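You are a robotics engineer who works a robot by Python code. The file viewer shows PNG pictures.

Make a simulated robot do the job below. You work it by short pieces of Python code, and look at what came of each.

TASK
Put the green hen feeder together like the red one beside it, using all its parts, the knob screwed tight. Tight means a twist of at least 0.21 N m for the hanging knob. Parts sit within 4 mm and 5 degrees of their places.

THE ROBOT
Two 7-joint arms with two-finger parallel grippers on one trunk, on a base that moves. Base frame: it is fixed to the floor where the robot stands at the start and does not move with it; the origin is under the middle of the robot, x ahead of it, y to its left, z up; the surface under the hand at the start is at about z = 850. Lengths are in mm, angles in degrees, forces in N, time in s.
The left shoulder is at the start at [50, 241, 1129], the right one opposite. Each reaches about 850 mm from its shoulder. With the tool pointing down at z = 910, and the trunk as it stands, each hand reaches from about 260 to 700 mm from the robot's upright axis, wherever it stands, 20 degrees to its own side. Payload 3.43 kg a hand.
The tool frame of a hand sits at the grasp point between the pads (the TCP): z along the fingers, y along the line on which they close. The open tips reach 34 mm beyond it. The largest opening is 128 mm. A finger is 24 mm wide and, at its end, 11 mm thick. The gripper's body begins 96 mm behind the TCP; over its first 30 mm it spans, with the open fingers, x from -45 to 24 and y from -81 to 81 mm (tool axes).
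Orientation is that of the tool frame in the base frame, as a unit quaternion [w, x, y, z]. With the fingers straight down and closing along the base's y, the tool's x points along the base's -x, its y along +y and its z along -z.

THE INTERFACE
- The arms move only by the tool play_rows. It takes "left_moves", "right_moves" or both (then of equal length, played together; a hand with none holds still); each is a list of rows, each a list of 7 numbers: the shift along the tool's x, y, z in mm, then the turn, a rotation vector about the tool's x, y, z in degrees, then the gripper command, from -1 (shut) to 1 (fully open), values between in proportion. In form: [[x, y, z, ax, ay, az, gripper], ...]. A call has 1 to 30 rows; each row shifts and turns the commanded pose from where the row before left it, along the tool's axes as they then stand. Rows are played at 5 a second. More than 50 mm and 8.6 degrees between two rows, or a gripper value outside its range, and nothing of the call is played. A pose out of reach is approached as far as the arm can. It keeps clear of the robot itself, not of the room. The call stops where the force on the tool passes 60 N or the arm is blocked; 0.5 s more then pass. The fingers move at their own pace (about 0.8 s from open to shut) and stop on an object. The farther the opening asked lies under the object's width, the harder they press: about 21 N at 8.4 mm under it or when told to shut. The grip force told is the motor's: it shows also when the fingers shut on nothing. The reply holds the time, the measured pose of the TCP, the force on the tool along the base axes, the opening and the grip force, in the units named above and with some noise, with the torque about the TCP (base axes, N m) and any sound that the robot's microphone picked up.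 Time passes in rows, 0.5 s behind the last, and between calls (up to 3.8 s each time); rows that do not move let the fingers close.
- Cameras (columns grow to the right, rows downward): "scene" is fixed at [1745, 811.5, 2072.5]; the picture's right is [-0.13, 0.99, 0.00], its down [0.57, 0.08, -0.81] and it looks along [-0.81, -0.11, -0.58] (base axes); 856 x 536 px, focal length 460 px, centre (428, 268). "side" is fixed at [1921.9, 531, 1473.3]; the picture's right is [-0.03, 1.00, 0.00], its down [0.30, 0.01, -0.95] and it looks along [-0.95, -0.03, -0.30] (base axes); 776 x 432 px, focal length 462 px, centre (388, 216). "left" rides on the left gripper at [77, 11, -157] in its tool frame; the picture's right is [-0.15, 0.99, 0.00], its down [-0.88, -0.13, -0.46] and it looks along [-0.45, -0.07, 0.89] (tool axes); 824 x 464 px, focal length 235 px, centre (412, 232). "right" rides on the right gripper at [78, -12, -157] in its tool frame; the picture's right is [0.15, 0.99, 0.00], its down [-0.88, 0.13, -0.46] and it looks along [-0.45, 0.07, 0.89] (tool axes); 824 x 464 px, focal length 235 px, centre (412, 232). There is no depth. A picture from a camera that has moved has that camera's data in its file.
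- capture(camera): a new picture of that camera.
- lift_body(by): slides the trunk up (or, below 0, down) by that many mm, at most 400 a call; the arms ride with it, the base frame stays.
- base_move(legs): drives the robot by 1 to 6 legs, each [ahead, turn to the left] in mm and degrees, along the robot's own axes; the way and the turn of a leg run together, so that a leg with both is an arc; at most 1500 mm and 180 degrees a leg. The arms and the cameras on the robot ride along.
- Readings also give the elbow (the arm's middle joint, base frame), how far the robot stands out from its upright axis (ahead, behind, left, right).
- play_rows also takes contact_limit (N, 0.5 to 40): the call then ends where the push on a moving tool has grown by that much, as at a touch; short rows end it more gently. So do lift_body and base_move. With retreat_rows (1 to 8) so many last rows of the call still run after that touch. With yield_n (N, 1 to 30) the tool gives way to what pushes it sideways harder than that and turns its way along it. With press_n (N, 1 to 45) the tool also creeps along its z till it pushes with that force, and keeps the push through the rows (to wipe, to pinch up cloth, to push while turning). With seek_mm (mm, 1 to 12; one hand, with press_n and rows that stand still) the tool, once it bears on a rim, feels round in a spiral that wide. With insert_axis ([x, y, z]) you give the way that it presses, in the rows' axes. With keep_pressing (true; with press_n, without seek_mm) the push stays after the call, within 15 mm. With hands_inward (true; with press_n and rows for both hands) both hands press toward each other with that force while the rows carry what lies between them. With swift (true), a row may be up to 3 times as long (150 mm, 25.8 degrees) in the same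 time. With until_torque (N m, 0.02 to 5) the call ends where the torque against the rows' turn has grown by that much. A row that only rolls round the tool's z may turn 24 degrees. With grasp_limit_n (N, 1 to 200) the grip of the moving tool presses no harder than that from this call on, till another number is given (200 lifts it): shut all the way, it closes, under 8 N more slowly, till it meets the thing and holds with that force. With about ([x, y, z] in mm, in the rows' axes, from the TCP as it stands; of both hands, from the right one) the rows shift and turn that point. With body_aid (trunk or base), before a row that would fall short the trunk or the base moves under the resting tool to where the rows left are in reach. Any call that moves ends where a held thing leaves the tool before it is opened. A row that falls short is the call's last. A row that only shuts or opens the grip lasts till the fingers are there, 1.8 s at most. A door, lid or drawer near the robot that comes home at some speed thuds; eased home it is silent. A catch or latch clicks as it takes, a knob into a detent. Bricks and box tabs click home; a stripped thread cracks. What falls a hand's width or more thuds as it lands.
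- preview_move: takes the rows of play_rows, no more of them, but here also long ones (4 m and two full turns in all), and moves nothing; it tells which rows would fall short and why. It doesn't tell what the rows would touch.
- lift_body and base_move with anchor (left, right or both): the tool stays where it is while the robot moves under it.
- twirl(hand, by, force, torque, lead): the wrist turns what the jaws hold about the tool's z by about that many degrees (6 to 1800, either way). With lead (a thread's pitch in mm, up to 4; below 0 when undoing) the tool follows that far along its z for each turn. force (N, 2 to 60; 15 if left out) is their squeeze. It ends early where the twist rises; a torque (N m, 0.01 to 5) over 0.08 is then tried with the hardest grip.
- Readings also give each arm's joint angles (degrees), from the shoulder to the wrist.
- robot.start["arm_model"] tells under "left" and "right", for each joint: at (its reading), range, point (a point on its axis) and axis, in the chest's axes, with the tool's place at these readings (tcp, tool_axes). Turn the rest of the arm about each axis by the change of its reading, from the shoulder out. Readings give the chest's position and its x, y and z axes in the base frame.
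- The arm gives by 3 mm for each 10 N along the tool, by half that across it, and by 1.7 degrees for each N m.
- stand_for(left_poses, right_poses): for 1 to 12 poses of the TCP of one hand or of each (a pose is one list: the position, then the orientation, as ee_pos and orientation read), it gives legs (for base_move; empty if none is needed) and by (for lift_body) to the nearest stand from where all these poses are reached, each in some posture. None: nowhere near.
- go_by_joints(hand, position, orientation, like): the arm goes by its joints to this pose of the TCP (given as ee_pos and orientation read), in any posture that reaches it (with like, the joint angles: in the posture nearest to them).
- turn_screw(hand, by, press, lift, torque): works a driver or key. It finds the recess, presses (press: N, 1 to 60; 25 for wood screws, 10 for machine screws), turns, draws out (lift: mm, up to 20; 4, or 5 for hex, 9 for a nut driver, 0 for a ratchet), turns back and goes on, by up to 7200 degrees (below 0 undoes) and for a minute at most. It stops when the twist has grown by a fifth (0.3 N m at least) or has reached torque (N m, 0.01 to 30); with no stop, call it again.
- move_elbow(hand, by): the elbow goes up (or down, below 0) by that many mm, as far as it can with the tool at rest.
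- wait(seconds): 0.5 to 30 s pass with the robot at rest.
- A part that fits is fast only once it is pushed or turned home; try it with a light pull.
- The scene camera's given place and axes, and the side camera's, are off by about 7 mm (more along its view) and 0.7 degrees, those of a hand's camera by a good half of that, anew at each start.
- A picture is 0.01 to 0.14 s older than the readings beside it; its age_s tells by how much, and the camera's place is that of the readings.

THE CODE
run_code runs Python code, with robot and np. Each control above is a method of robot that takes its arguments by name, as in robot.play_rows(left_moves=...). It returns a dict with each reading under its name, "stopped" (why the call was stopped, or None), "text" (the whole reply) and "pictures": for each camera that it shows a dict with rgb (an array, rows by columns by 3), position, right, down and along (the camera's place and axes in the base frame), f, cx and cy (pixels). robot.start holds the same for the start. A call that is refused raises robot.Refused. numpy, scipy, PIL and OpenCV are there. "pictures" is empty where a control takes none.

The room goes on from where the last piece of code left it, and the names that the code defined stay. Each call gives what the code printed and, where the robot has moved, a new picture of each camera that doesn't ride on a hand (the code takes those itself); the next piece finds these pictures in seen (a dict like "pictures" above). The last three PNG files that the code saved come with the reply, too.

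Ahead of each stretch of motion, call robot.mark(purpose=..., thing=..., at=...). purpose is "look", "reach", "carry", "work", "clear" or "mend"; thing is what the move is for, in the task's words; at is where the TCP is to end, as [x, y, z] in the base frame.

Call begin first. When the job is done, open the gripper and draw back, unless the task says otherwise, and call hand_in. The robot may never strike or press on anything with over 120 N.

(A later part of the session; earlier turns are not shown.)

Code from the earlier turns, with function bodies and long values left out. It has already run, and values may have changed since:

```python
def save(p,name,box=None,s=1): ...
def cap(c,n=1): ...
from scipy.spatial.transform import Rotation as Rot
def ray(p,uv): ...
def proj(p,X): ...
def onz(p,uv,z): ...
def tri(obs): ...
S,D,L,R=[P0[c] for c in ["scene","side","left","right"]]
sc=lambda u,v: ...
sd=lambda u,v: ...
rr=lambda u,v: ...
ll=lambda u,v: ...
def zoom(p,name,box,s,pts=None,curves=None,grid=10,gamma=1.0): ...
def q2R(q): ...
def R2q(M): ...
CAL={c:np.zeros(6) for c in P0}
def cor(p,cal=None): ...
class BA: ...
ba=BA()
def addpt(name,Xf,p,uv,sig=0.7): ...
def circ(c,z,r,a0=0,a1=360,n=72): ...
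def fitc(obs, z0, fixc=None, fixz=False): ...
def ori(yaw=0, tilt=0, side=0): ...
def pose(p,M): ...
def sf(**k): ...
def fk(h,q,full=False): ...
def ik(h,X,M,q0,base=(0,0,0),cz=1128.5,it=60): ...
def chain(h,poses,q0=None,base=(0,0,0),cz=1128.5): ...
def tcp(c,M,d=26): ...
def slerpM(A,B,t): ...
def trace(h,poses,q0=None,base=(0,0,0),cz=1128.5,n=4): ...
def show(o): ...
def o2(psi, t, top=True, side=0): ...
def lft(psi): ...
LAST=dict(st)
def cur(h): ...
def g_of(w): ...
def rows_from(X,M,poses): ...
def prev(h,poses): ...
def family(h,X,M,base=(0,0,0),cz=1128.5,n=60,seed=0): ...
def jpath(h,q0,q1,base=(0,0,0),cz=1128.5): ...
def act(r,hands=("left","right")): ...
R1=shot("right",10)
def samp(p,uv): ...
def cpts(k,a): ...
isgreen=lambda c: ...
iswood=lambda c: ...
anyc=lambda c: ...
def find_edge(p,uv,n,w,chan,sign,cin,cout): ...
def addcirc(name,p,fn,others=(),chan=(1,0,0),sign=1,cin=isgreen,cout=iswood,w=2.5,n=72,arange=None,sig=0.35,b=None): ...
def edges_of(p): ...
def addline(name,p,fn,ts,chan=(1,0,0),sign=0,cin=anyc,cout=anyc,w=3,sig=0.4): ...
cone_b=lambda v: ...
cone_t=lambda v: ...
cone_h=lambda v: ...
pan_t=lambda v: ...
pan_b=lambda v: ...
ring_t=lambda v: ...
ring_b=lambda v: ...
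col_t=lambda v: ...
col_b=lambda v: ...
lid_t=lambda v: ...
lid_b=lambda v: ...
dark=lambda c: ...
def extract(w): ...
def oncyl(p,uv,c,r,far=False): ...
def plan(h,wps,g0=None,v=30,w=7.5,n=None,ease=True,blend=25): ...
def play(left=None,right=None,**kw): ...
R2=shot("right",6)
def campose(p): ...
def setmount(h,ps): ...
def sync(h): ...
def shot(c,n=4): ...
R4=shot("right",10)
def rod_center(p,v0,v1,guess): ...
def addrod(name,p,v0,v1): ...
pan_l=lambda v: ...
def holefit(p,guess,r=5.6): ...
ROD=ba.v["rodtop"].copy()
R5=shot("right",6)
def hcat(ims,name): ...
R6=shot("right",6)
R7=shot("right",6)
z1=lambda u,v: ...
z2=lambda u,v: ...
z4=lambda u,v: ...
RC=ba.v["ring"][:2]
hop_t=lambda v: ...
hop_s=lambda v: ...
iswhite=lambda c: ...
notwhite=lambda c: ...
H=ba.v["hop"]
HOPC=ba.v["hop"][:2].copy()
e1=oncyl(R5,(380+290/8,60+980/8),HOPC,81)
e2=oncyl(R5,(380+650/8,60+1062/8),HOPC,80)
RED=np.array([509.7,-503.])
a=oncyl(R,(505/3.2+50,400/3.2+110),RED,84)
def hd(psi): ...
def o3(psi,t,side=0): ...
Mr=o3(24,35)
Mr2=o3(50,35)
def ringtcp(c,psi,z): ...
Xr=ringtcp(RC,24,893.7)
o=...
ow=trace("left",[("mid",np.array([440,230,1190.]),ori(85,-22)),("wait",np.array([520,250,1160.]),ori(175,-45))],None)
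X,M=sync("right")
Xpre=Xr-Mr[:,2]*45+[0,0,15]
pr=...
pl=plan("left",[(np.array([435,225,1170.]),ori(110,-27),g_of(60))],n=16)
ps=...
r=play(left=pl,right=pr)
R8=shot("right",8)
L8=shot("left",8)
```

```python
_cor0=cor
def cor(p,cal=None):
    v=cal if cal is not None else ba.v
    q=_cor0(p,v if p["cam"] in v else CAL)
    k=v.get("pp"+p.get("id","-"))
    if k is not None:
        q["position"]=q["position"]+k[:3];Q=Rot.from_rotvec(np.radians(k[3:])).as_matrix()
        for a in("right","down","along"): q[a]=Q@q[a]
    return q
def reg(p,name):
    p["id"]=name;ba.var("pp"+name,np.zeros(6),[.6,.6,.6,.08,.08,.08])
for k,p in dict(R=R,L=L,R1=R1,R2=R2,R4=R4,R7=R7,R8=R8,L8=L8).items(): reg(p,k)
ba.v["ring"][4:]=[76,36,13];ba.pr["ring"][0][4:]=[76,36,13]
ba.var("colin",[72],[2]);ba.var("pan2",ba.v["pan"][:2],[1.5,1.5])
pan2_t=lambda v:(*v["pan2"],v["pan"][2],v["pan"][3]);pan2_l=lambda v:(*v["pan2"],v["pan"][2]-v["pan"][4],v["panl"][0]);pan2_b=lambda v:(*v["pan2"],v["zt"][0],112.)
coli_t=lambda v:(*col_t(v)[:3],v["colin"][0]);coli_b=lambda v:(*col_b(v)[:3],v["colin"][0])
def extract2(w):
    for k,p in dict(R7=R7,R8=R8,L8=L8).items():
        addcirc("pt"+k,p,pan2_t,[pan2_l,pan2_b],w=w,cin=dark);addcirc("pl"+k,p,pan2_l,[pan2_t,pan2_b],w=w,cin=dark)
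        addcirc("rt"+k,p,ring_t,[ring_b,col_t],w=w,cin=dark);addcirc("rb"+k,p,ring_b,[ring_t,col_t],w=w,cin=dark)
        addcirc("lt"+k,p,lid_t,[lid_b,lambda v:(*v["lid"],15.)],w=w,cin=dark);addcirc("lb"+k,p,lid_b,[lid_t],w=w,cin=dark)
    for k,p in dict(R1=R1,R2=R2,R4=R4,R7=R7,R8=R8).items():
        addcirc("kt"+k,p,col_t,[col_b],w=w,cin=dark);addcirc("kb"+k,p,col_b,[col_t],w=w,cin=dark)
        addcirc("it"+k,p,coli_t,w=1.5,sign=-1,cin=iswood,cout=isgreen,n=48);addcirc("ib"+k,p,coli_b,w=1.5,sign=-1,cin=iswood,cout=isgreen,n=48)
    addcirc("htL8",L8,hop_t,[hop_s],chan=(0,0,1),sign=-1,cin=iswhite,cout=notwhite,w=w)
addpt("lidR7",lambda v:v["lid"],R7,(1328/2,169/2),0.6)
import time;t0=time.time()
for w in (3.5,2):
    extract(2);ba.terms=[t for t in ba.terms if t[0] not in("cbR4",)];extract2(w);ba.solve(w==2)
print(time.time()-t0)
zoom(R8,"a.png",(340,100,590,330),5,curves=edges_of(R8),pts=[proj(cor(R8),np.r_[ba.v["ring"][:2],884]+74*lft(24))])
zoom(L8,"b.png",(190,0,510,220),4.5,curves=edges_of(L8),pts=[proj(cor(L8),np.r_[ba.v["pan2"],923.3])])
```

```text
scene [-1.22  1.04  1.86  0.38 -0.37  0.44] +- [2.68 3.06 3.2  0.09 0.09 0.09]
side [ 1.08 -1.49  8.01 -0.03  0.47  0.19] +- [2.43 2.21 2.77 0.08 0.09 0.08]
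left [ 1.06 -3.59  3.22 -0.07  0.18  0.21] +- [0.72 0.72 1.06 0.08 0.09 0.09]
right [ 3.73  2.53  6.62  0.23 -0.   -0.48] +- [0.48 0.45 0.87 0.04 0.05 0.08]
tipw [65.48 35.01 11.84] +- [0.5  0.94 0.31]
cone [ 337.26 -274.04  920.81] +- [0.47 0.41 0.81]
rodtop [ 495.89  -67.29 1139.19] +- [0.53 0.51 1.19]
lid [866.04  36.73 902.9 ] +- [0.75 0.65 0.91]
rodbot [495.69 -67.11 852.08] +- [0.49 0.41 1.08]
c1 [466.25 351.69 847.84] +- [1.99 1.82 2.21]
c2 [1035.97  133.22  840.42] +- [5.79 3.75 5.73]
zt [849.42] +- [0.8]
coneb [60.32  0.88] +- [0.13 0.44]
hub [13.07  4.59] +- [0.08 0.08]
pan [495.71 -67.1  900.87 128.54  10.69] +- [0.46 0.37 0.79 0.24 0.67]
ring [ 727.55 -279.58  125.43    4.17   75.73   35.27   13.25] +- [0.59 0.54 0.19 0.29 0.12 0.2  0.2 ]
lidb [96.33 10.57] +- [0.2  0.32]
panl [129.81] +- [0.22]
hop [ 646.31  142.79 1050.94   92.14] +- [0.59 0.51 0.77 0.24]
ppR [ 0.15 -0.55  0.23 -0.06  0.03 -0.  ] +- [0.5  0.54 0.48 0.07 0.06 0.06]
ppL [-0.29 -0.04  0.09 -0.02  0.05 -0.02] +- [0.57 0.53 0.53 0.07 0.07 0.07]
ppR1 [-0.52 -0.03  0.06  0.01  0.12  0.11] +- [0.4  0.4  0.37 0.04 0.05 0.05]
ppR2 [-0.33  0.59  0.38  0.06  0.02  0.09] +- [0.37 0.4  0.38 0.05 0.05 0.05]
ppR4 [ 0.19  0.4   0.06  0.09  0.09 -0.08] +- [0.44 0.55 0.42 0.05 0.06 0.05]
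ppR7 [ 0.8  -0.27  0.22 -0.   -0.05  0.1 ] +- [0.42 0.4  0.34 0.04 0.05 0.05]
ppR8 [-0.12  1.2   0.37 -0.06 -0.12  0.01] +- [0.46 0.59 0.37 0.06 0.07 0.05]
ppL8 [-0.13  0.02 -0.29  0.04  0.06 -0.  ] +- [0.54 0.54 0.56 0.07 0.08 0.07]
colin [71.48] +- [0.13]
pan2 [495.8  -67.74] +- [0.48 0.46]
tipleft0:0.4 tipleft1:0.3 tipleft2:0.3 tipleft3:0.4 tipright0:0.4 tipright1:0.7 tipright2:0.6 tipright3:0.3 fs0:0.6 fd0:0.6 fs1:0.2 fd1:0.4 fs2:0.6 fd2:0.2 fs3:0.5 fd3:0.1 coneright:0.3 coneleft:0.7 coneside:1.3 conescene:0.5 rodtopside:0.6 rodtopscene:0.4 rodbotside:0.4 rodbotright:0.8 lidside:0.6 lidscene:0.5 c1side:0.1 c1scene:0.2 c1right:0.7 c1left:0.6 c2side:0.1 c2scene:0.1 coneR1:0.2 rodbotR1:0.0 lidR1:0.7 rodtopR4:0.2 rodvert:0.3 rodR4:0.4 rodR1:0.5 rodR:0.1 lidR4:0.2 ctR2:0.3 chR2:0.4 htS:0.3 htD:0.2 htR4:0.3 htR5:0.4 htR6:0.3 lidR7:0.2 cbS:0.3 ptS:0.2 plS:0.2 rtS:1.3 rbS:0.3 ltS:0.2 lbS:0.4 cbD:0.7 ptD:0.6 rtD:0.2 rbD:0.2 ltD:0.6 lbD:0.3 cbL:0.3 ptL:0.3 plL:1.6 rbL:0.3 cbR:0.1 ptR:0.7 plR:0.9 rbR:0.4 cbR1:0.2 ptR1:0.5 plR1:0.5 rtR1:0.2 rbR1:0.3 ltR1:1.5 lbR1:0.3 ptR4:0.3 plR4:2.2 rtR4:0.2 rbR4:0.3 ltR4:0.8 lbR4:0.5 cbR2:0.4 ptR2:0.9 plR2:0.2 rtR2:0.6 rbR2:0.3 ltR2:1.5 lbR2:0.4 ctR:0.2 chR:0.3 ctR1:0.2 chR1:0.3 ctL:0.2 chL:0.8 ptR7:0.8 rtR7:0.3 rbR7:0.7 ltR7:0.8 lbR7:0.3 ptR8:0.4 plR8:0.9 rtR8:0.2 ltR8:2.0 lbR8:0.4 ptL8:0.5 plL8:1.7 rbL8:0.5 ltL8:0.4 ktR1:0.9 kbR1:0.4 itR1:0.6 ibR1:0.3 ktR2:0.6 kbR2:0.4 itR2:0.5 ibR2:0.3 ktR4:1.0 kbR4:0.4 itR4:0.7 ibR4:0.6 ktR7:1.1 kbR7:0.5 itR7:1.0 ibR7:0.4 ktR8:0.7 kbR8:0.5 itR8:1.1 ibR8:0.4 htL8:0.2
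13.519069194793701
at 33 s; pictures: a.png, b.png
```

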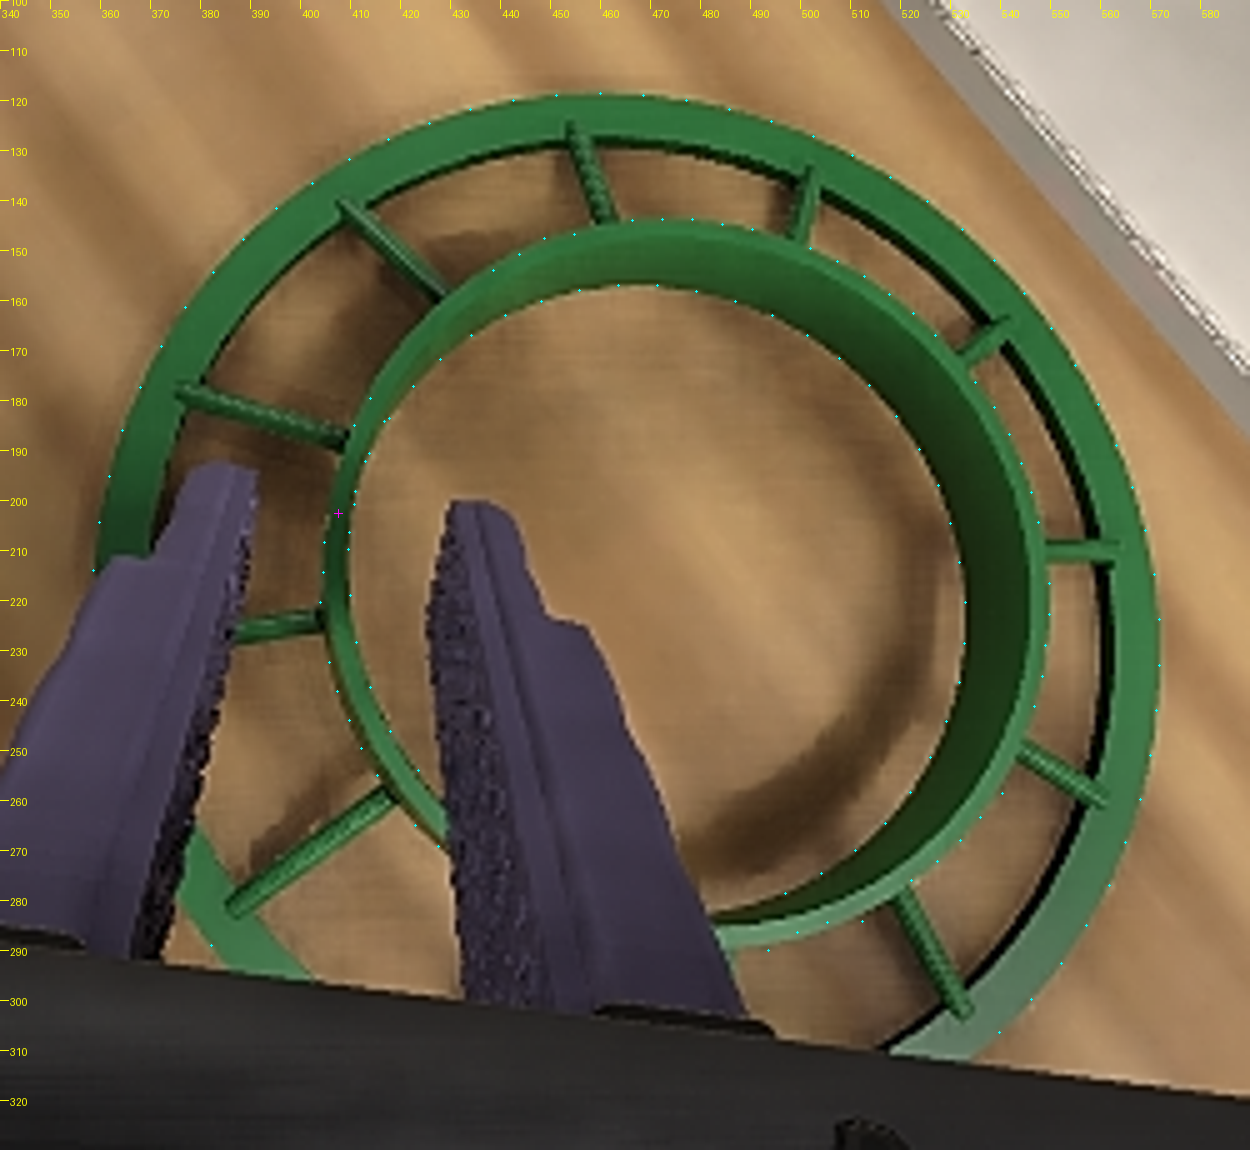

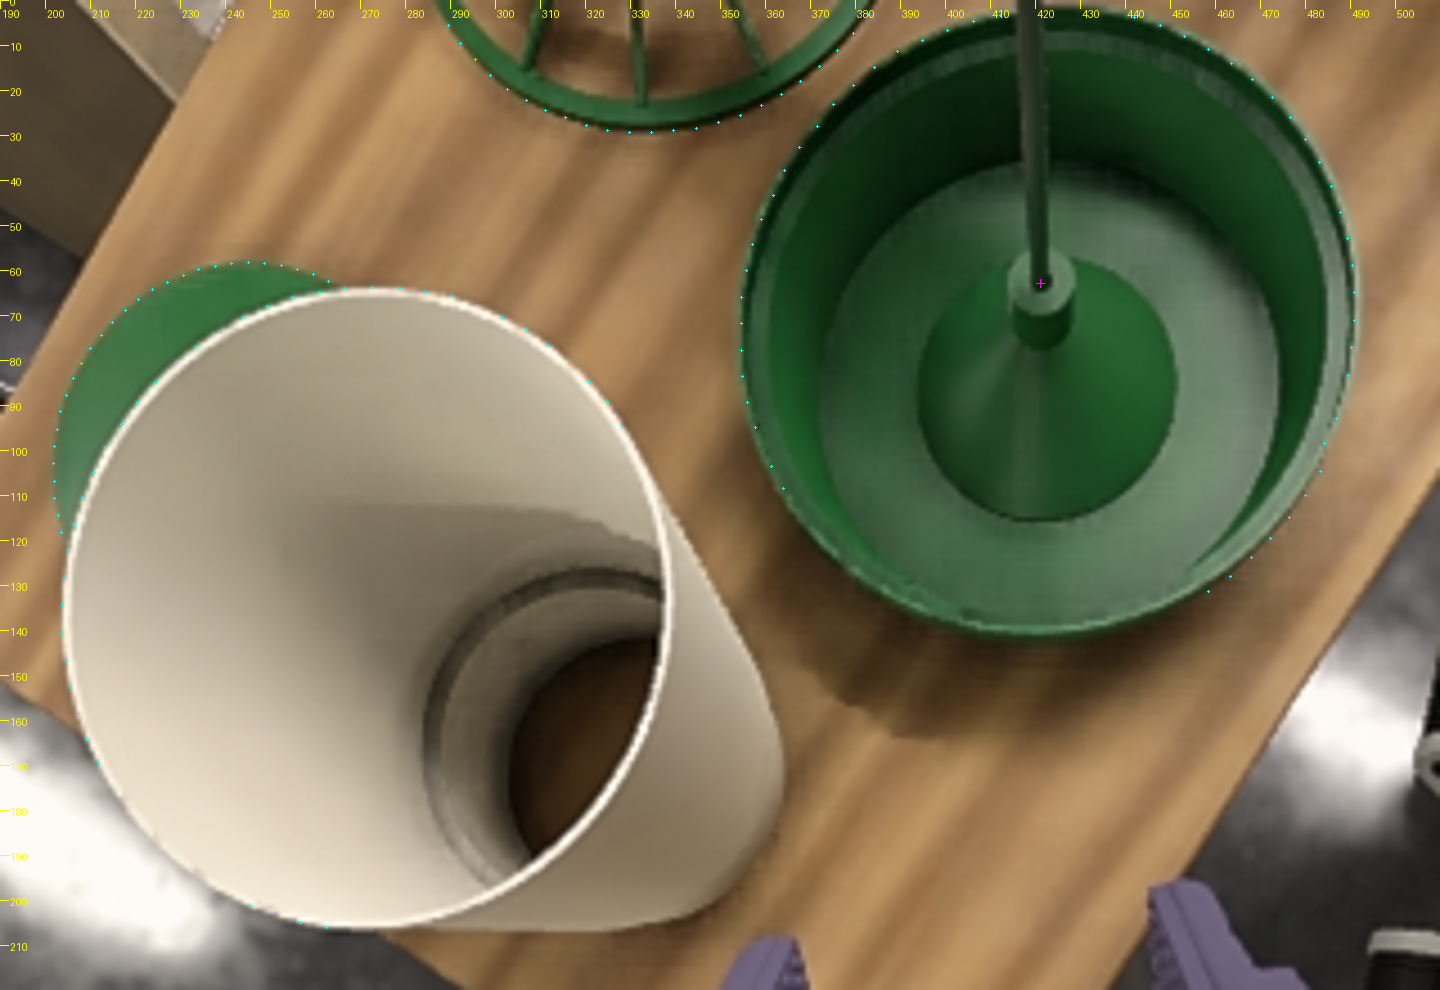

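```python
RC=ba.v["ring"][:2].copy()
def truepose(p):
    X,M=campose(p);k=ba.v.get("pp"+p.get("id","-"))
    if k is None: return X,M
    Q=Rot.from_rotvec(np.radians(k[3:])).as_matrix()
    return p["position"]+k[:3]+Q@(X-p["position"]),Q@M
off=truepose(R8)[0]-campose(R8)[0];print(off)
Xr=ringtcp(RC,24,894.0)-off-0.3*lft(24)
X,M=sync("right")
ps=plan("right",[(Xr-Mr[:,2]*14+[0,0,3],Mr,g_of(24)),(Xr,Mr,g_of(20))],v=16)
ps+=[(Xr,Mr,g_of(12)),(Xr,Mr,-1)]
r=play(right=ps)
R9=shot("right",8);print(R9["X"],Xr)
zoom(R9,"a.png",(320,70,640,330),4.5,curves=[proj(cor(R9),circ(RC,853.6,125.4)),proj(cor(R9),circ(RC,884.7,75.7))])
```

```text
[0.24956908 1.03185674 0.43338824]
t 35.0 stopped: None
  right [689.1, -219.1, 895.3] [-0.063, 0.933, 0.197, 0.294] F [-0.4, -0.4, 0.3] T [0.09, 0.06, 0.04] w 5.2 gf 21.2 q [84.7, 38.8, -88.9, 71.5, -99.5, 52.1, 11.3]
  > right joints allow a turn about the tool's z of: [160.0, -180.0]
[ 687.67639137 -220.35834793  897.32325765] [ 687.2006642  -219.31720987  893.56661176]
at 35 s; pictures: scene, side, a.png
```

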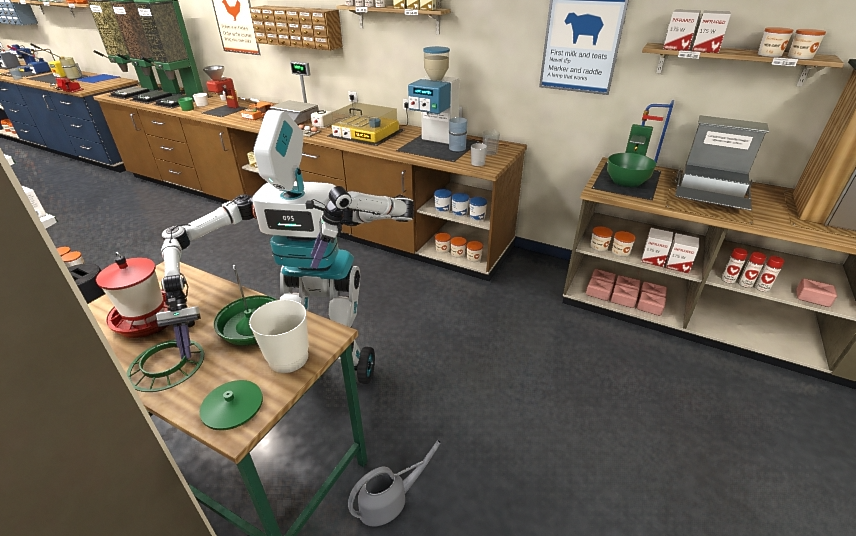

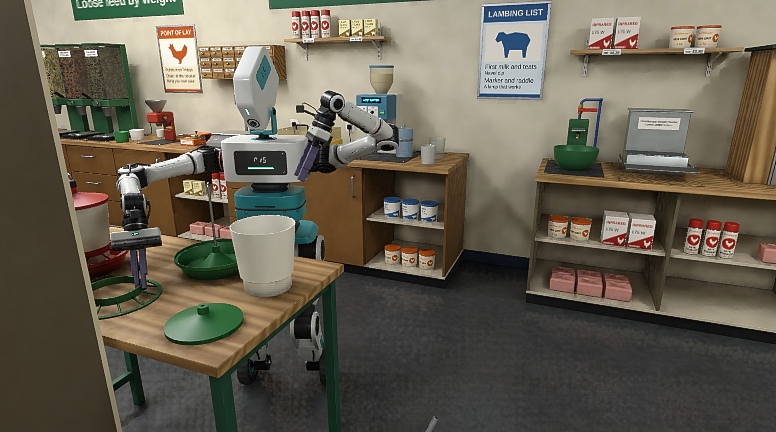

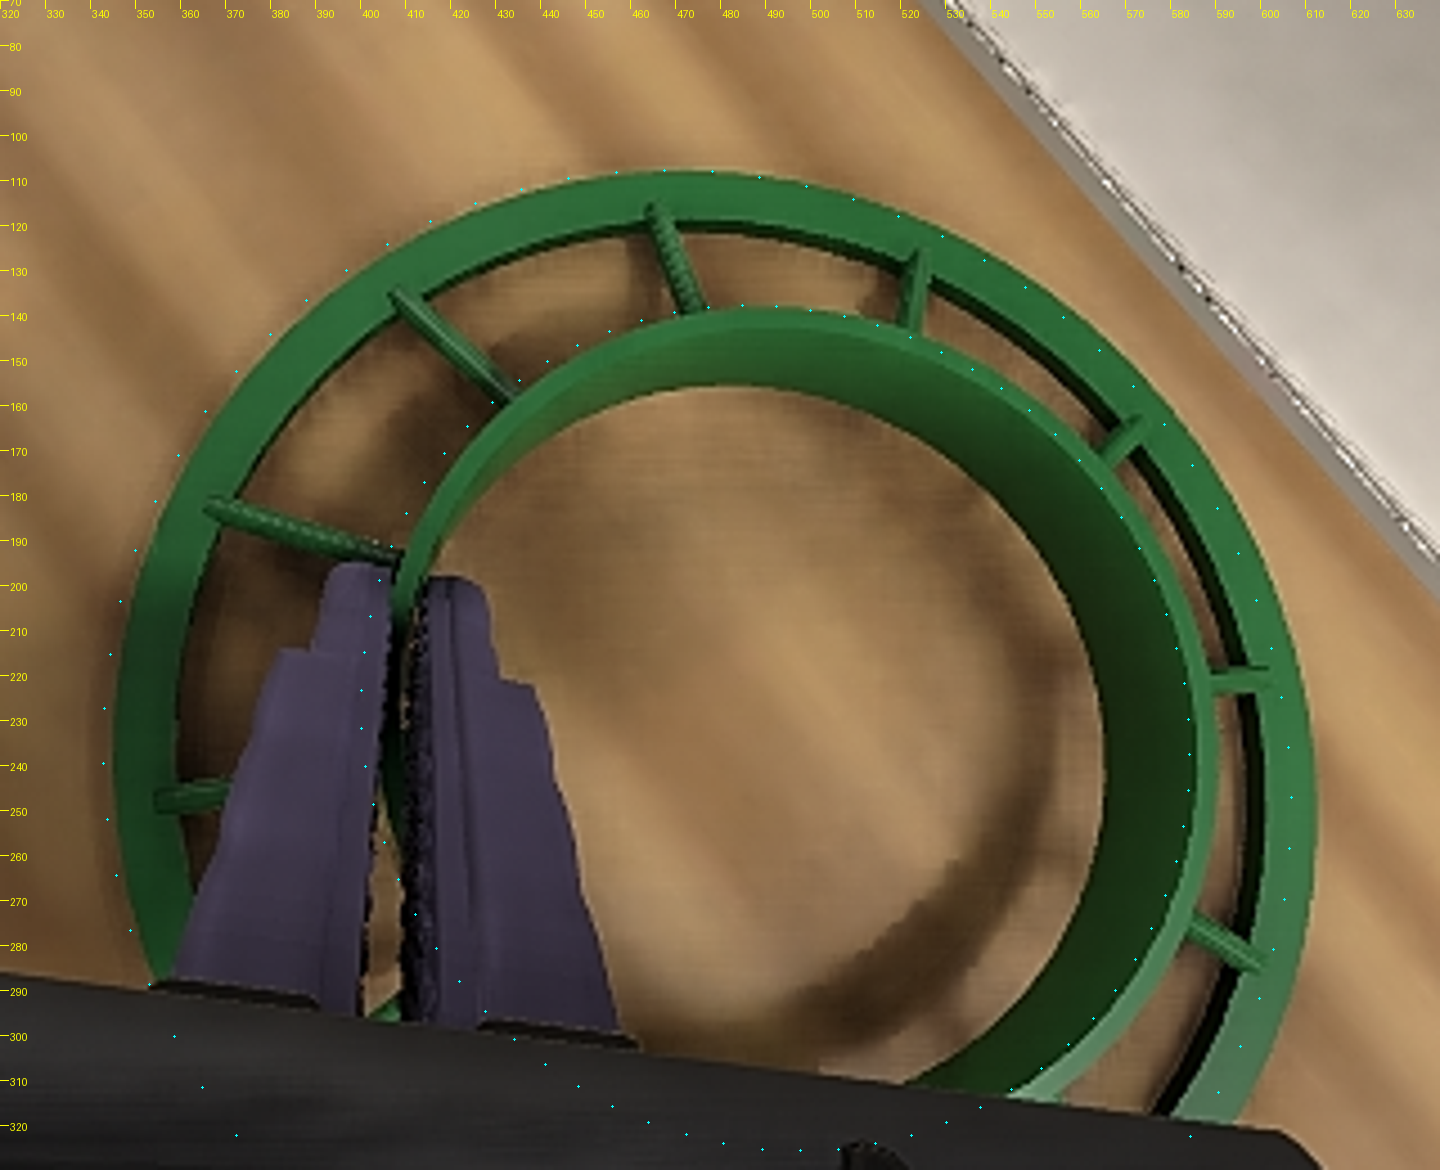

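```python
PAN2=ba.v["pan2"].copy()
robot.mark(purpose="carry",thing="green grille ring",at=[float(a) for a in ringtcp(PAN2,50,935)])
X,M=sync("right")
r=play(right=plan("right",[(X+[-2,2,60],Mr,-1),(np.array([640,-172,1190.]),o3(33,35),-1)],v=34))
R10=shot("right",8);S10=shot("scene",6);D10=shot("side",6)
def ring_init(p,p0,C0,z0=0):
    X,M=campose(p);X0,M0=campose(p0);return M0.T@(np.r_[C0,849.4]-X0),M0.T@np.array([0,0,1.])
def fit_ring(p,ct,at,ws=(6,4,2.5,2),cout=None):
    X,M=campose(p);b=BA();b.v.update({k:v for k,v in ba.v.items() if k in CAL});b.var("c",X+M@ct,[8,8,8]);b.var("t",(M@at)[:2],[.1,.1])
    def cir(z,r):
        def f(v):
            n=np.r_[v["t"],np.sqrt(1-(v["t"]**2).sum())];A=np.cross([0,1,0],n);A/=np.linalg.norm(A);return (v["c"]+n*z,A*r,np.cross(n,A)*r)
        return f
    ng=cout or (lambda c:~isgreen(c))
    for w in ws:
        ns=[addcirc("h1",p,cir(4.2,125.2),chan=(-1,1,0),sign=-1,cin=isgreen,cout=ng,w=w,b=b),
        addcirc("h2",p,cir(13.2,71.6),chan=(-1,1,0),sign=1,cin=ng,cout=isgreen,w=w,b=b,arange=RNG),
        addcirc("h3",p,cir(35.3,75.6),chan=(-1,1,0),sign=-1,cin=isgreen,cout=ng,w=w,b=b,arange=RNG)]
        cal=dict(CAL);b.solve(False,free=["c","t"])
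    print(ns,b.v["c"].round(1),np.degrees(b.v["t"]).round(2),b.sd["c"].round(2),np.degrees(b.sd["t"]).round(2))
    n=np.r_[b.v["t"],np.sqrt(1-(b.v["t"]**2).sum())]
    def pts(z,r):
        C0,A,B_=cir(z,r)(b.v);a=np.radians(np.arange(0,360,5));return C0+np.outer(np.cos(a),A)+np.outer(np.sin(a),B_)
    return M.T@(b.v["c"]-X),M.T@n,[pts(4.2,125.2),pts(13.2,71.6),pts(35.3,75.6)]
ct,at_=ring_init(R9,R9,RC)
RNG=(-160,20)
ct9,at9,cs9=fit_ring(R9,ct,at_);print(ct9,at9)
ct10,at10,cs=fit_ring(R10,ct9,at9);print(ct10,at10)
zoom(R10,"a.png",(320,70,640,330),4.5,curves=[proj(cor(R10),c) for c in cs])
ims=[]
for p in (S10,D10):
    c=cor(p);u=proj(c,cs[0].mean(0)).round().astype(int)
    ims.append(zoom(p,None,(max(0,u[0]-60),u[1]-50,u[0]+60,u[1]+40),6.5,curves=[proj(c,k) for k in (cs[0],cs[2])]))
hcat(ims,"b.png")
```

```text
t 37.7 stopped: None
  right [641.1, -167.9, 1187.4] [-0.082, 0.914, 0.271, 0.29] F [0.5, 0.4, -1.0] T [0.01, 0.05, -0.04] w 5.2 gf 20.7 q [112.2, 30.9, -79.1, 63.9, -84.2, 83.2, 3.6]
  > right joints allow a turn about the tool's z of: [170.0, -170.0]
[48, 58, 49] [ 727.1 -282.6  852.6] [0.11 0.19] [0.2  0.18 0.19] [0.21 0.18]
[-16.59802007  73.04947027  42.59084941] [ 0.5764253  -0.00629879 -0.81712557]
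[35, 54, 48] [ 687.5 -224.3 1142.9] [-0.36  0.75] [0.23 0.2  0.23] [0.18 0.17]
[-16.59709806  73.23125285  42.53906308] [ 0.5744889  -0.00912477 -0.81846151]
at 38 s; pictures: scene, side, a.png, b.png
```

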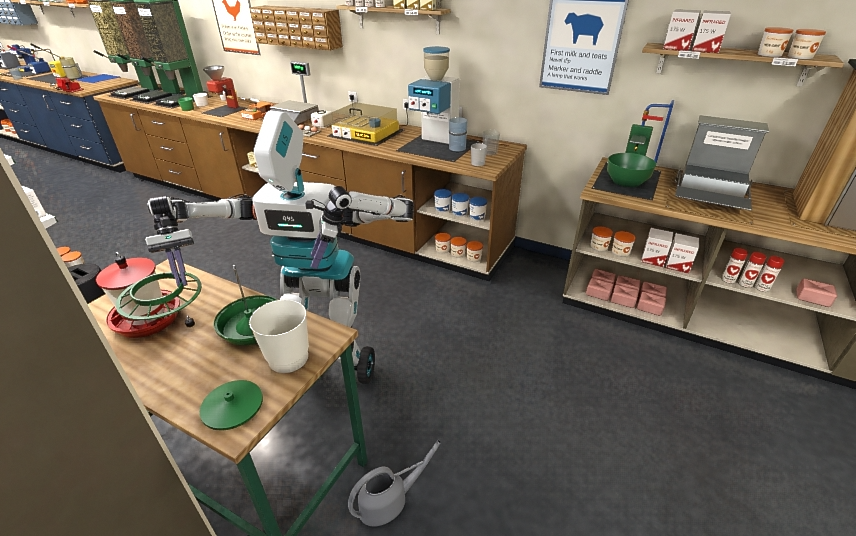

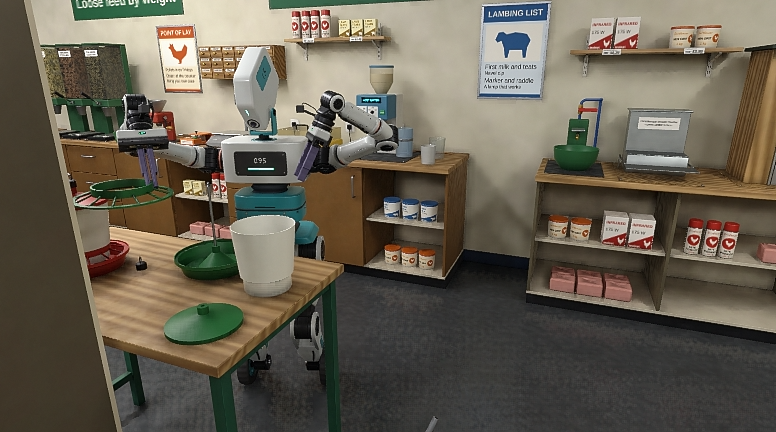

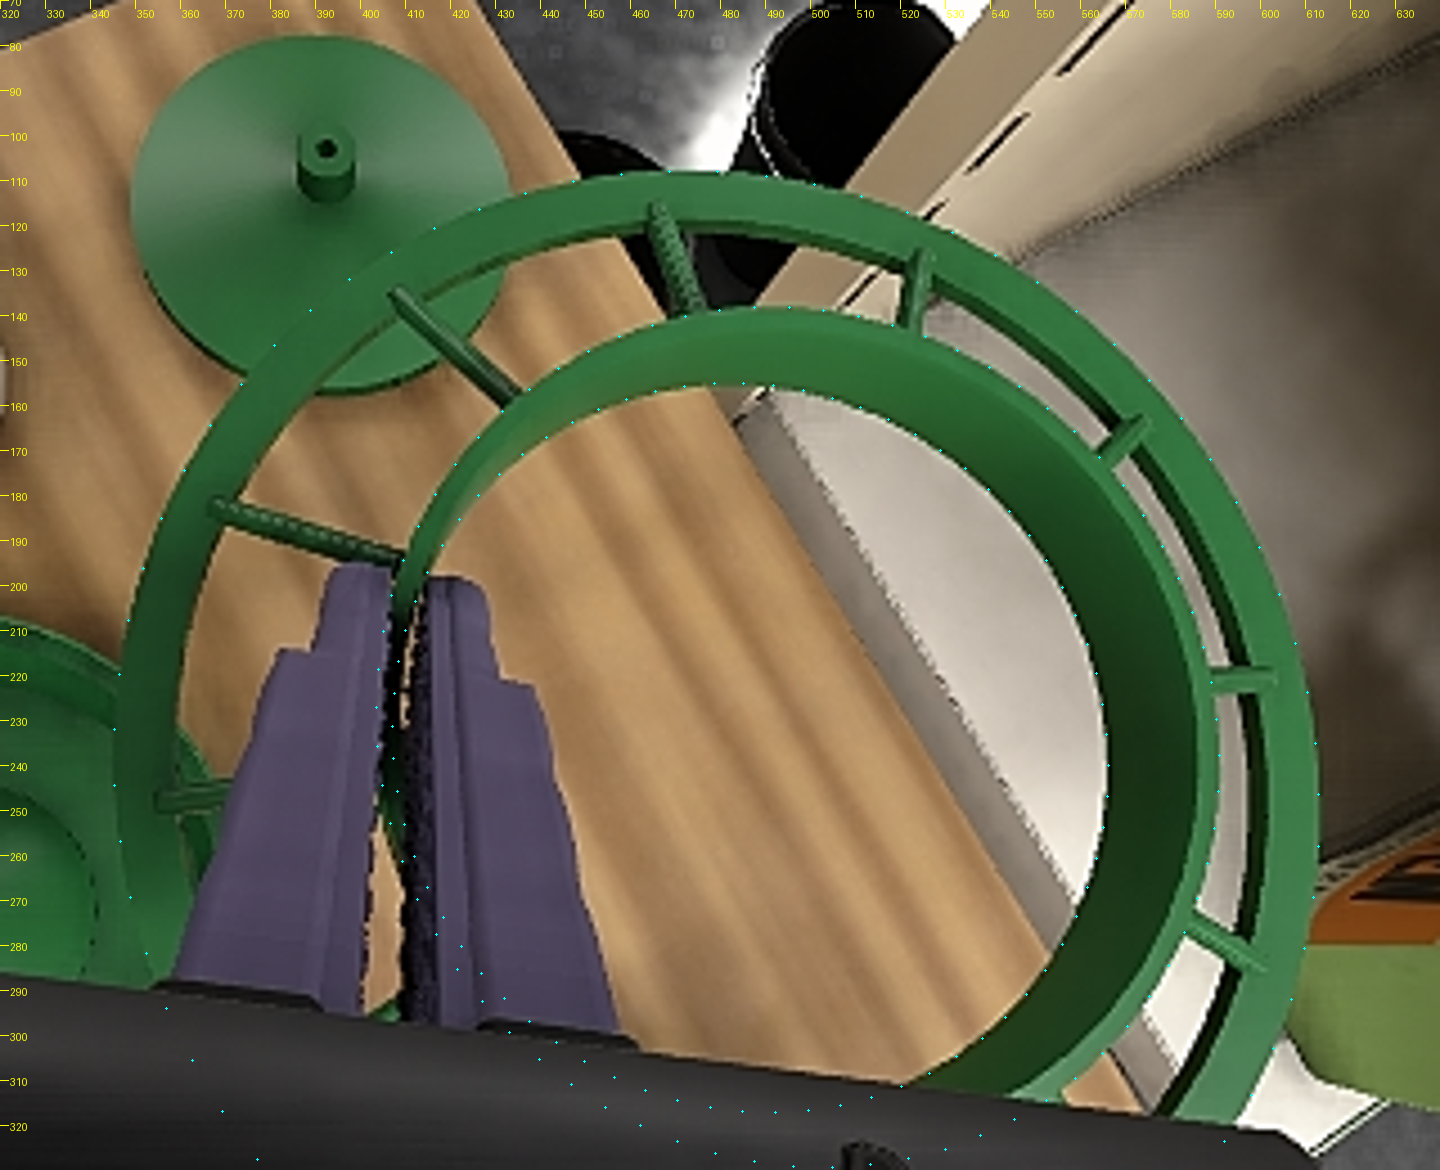

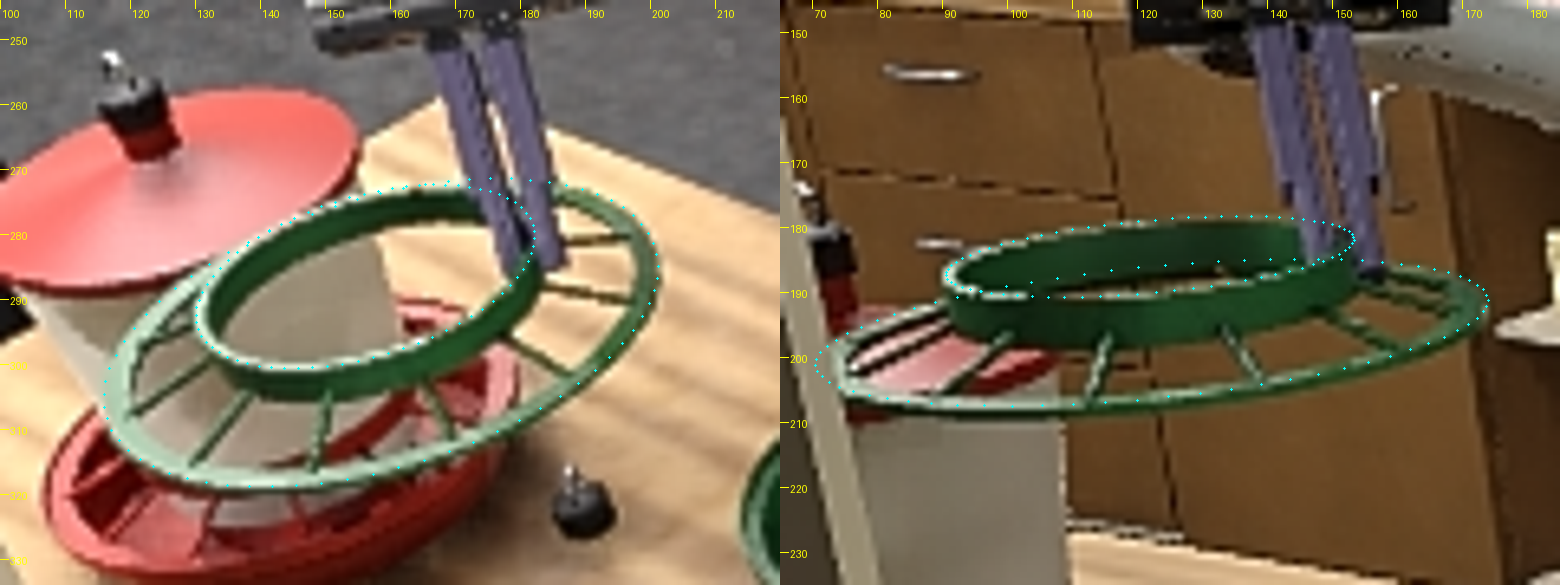

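```python
def level(M,at):
    n=M@at;v=np.cross(n,[0,0,1.]);return Rot.from_rotvec(v/np.linalg.norm(v)*np.arcsin(np.linalg.norm(v))).as_matrix()@M
Mp=level(o3(50,35),at10)
place=lambda c,z,M=Mp,ct=ct10:np.r_[c[:2],z]-M@ct
X,M=sync("right")
Mm=level(o3(39,35),at10)
wps=[(place([628,-175],1168,Mm),Mm,-1),(place(PAN2,1172),Mp,-1),(place(PAN2,1090),Mp,-1),(place(PAN2,914),Mp,-1)]
ps=plan("right",wps,v=30,blend=18)
print(len(ps),[ (p[0]+p[1]@ct10).round().tolist() for p in ps])
print(robot.preview_move(right_moves=rows_from(X,M,ps))["text"])
r=play(right=ps)
R11=shot("right",8);L11=shot("left",8)
X,M=campose(R11);print("ring",X+M@ct10,M@at10,"by reading",np.array(r["right_ee_pos"])+M@ct10)
zoom(R11,"a.png",(320,70,640,330),4.5,gamma=.75);zoom(L11,"b.png",(335,0,510,160),8,gamma=.75)
```

```text
19 [[677.0, -216.0, 1147.0], [656.0, -198.0, 1156.0], [635.0, -181.0, 1165.0], [613.0, -163.0, 1168.0], [590.0, -144.0, 1169.0], [568.0, -126.0, 1170.0], [545.0, -108.0, 1171.0], [523.0, -90.0, 1171.0], [502.0, -73.0, 1169.0], [496.0, -68.0, 1148.0], [496.0, -68.0, 1119.0], [496.0, -68.0, 1090.0], [496.0, -68.0, 1061.0], [496.0, -68.0, 1032.0], [496.0, -68.0, 1003.0], [496.0, -68.0, 974.0], [496.0, -68.0, 945.0], [496.0, -68.0, 924.0], [496.0, -68.0, 914.0]]
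every row is in reach
t 42.0 stopped: None
  right [437.3, -31.8, 959.7] [-0.13, 0.866, 0.402, 0.269] F [0.4, 1.4, -0.6] T [0.0, 0.03, 0.01] w 5.2 gf 21.4 q [93.6, 41.4, -89.3, 124.4, -106.2, 62.1, 38.1]
  > right joints allow a turn about the tool's z of: [140.0, -210.0]
ring [497.96218128 -70.14834009 915.2237809 ] [4.27002070e-03 9.91208951e-04 9.99990392e-01] by reading [499.83572447 -70.39631883 914.45114053]
at 42 s; pictures: scene, side, a.png, b.png
```

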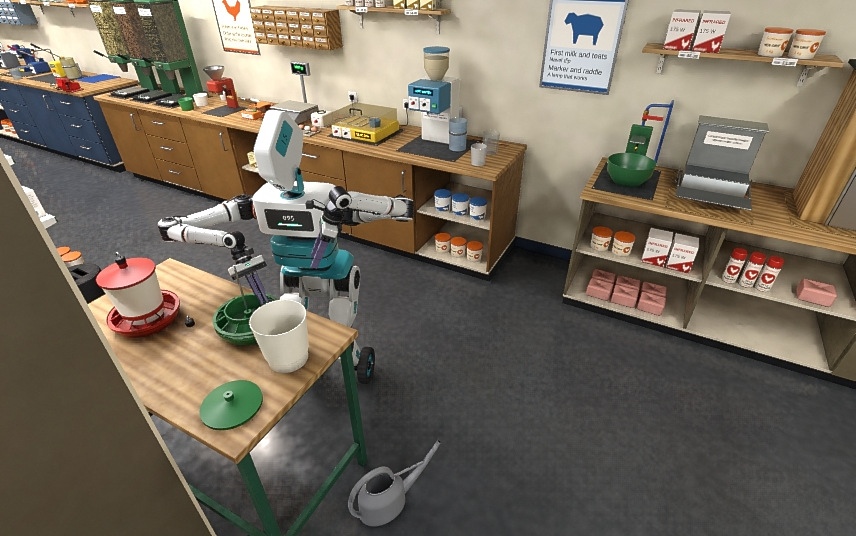

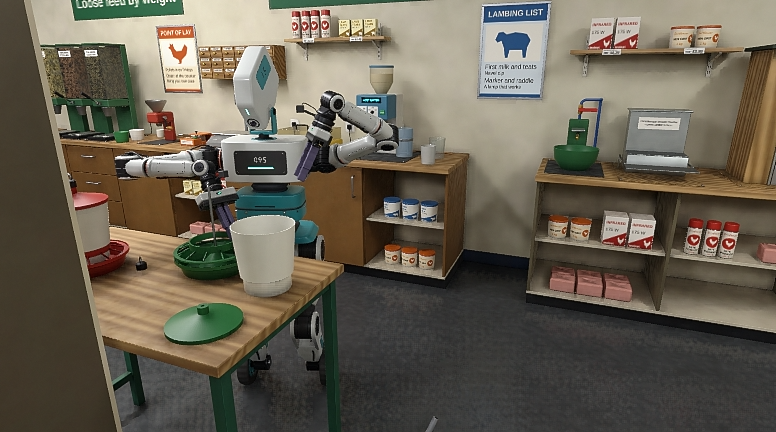

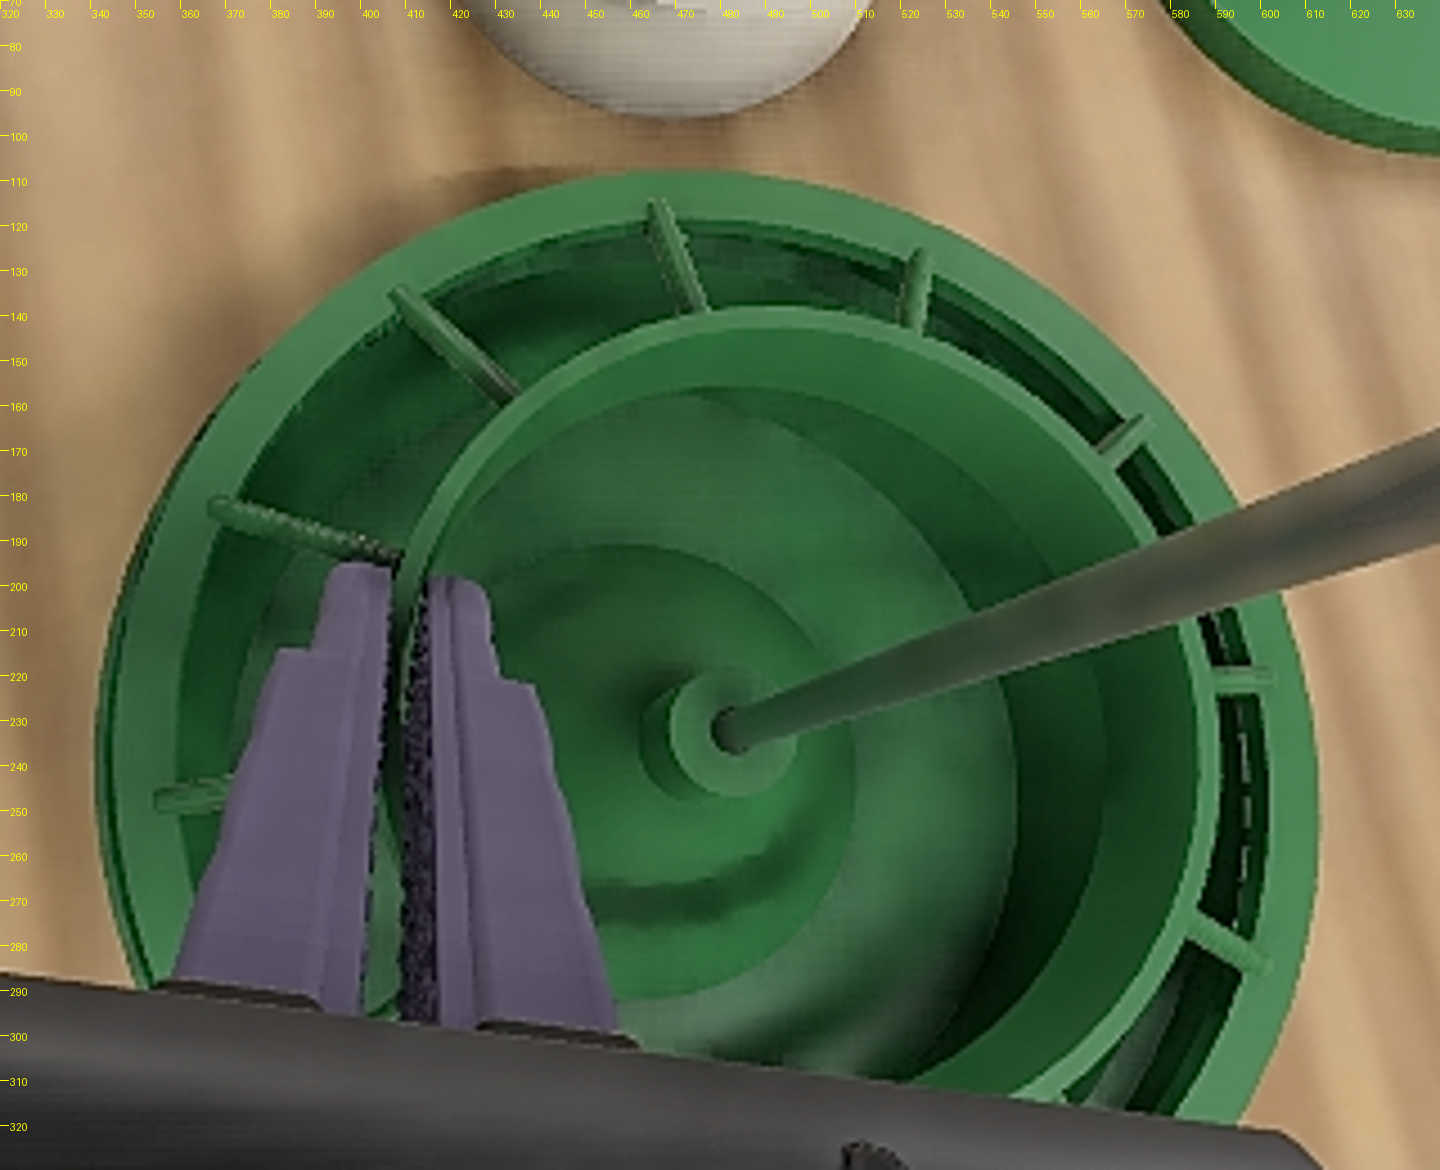

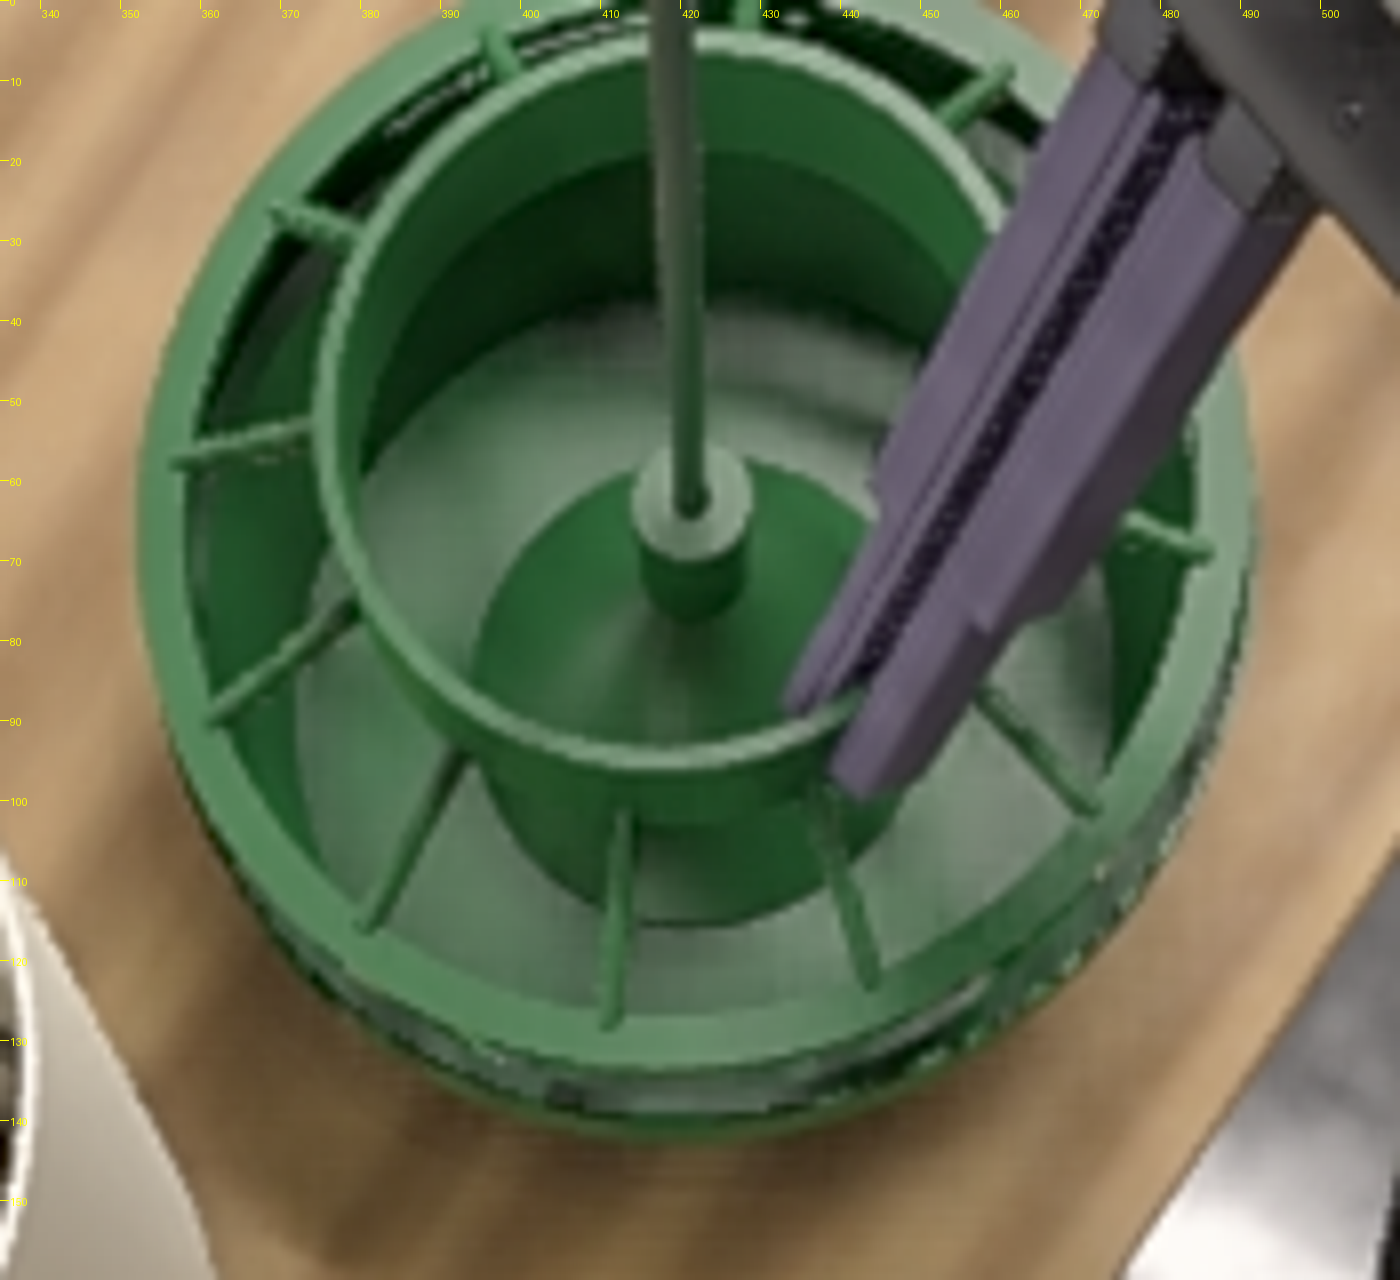

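```python
def fit_h(p,c0,z,r,chan,sign,cin=anyc,cout=anyc,ws=(3,2),arange=None,n=48,freez=False):
    b=BA();b.v.update({k:v for k,v in ba.v.items() if k in CAL});b.var("c",c0[:2],[10,10]);b.var("z",z,5 if freez else 0.01);b.var("r",r,0.5)
    for w in ws:
        k=addcirc("fh",p,lambda v:(v["c"][0],v["c"][1],v["z"][0],v["r"][0]),chan=chan,sign=sign,cin=cin,cout=cout,w=w,b=b,arange=arange,n=n);b.solve(False,free=["c","z","r"])
    return np.r_[b.v["c"],b.v["z"],b.v["r"]].round(2),k
print("R hub",onz(cor(R11),(483.0,232.8),923.3),fit_h(R11,PAN2,923.3,13,(0,1,0),-1))
print("R pan floor edge / cone base",fit_h(R11,PAN2,852.8,60.2,(0,1,0),0,arange=(-90,90)))
RNG=(-130,50)
c_,a_,cs=fit_ring(R11,ct10,at10,ws=(2,2),cout=iswood)
print("L hub",onz(cor(L11),(421.4,62.0),923.3),fit_h(L11,PAN2,923.3,13,(0,1,0),-1))
X,M=campose(R11);C0=X+M@ct10
print("L collar",fit_h(L11,C0,C0[2]+35.3,75.6,(1,1,1),-1,freez=True),fit_h(L11,C0,C0[2]+35.3,71.6,(1,1,1),1,freez=True))
print("L ring",fit_h(L11,C0,C0[2]+4.2,125.2,(1,0,0),1,cin=isgreen,cout=iswood,freez=True,n=96),fit_h(L11,C0,C0[2]+4.2,113.5,(1,1,1),1,freez=True,n=96))
zoom(R11,"a.png",(320,70,640,330),4.5,gamma=.75,curves=[proj(cor(R11),circ(PAN2,900.9,130)),proj(cor(R11),circ(PAN2,923.3,13,n=24)),proj(cor(R11),circ(PAN2,852.8,60.2,n=36))])
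zoom(L11,"b.png",(335,0,510,160),8,gamma=.75,curves=[proj(cor(L11),circ(C0,C0[2]+4.2,125.2)),proj(cor(L11),circ(C0,C0[2]+35.3,75.6)),proj(cor(L11),circ(PAN2,923.3,13,n=24))])
```

```text
R hub [495.52467259 -68.2310777  923.3       ] (array([495.79, -67.96, 923.3 ,  13.15]), 27)
R pan floor edge / cone base (array([496.38, -67.86, 852.8 ,  60.49]), 26)
[37, 0, 0] [493.2 -72.3 917. ] [-1.33 -1.35] [1.63 1.93 1.32] [0.65 1.22]
L hub [496.64077161 -70.15516639 923.3       ] (array([496.3 , -69.31, 923.3 ,  13.21]), 43)
L collar (array([498.33, -67.88, 953.7 ,  75.78]), 41) (array([499.05, -69.72, 951.11,  71.63]), 42)
L ring (array([495.42, -62.61, 927.12, 125.43]), 34) (array([498.74, -69.45, 920.02, 113.53]), 67)
at 42 s; pictures: a.png, b.png
```

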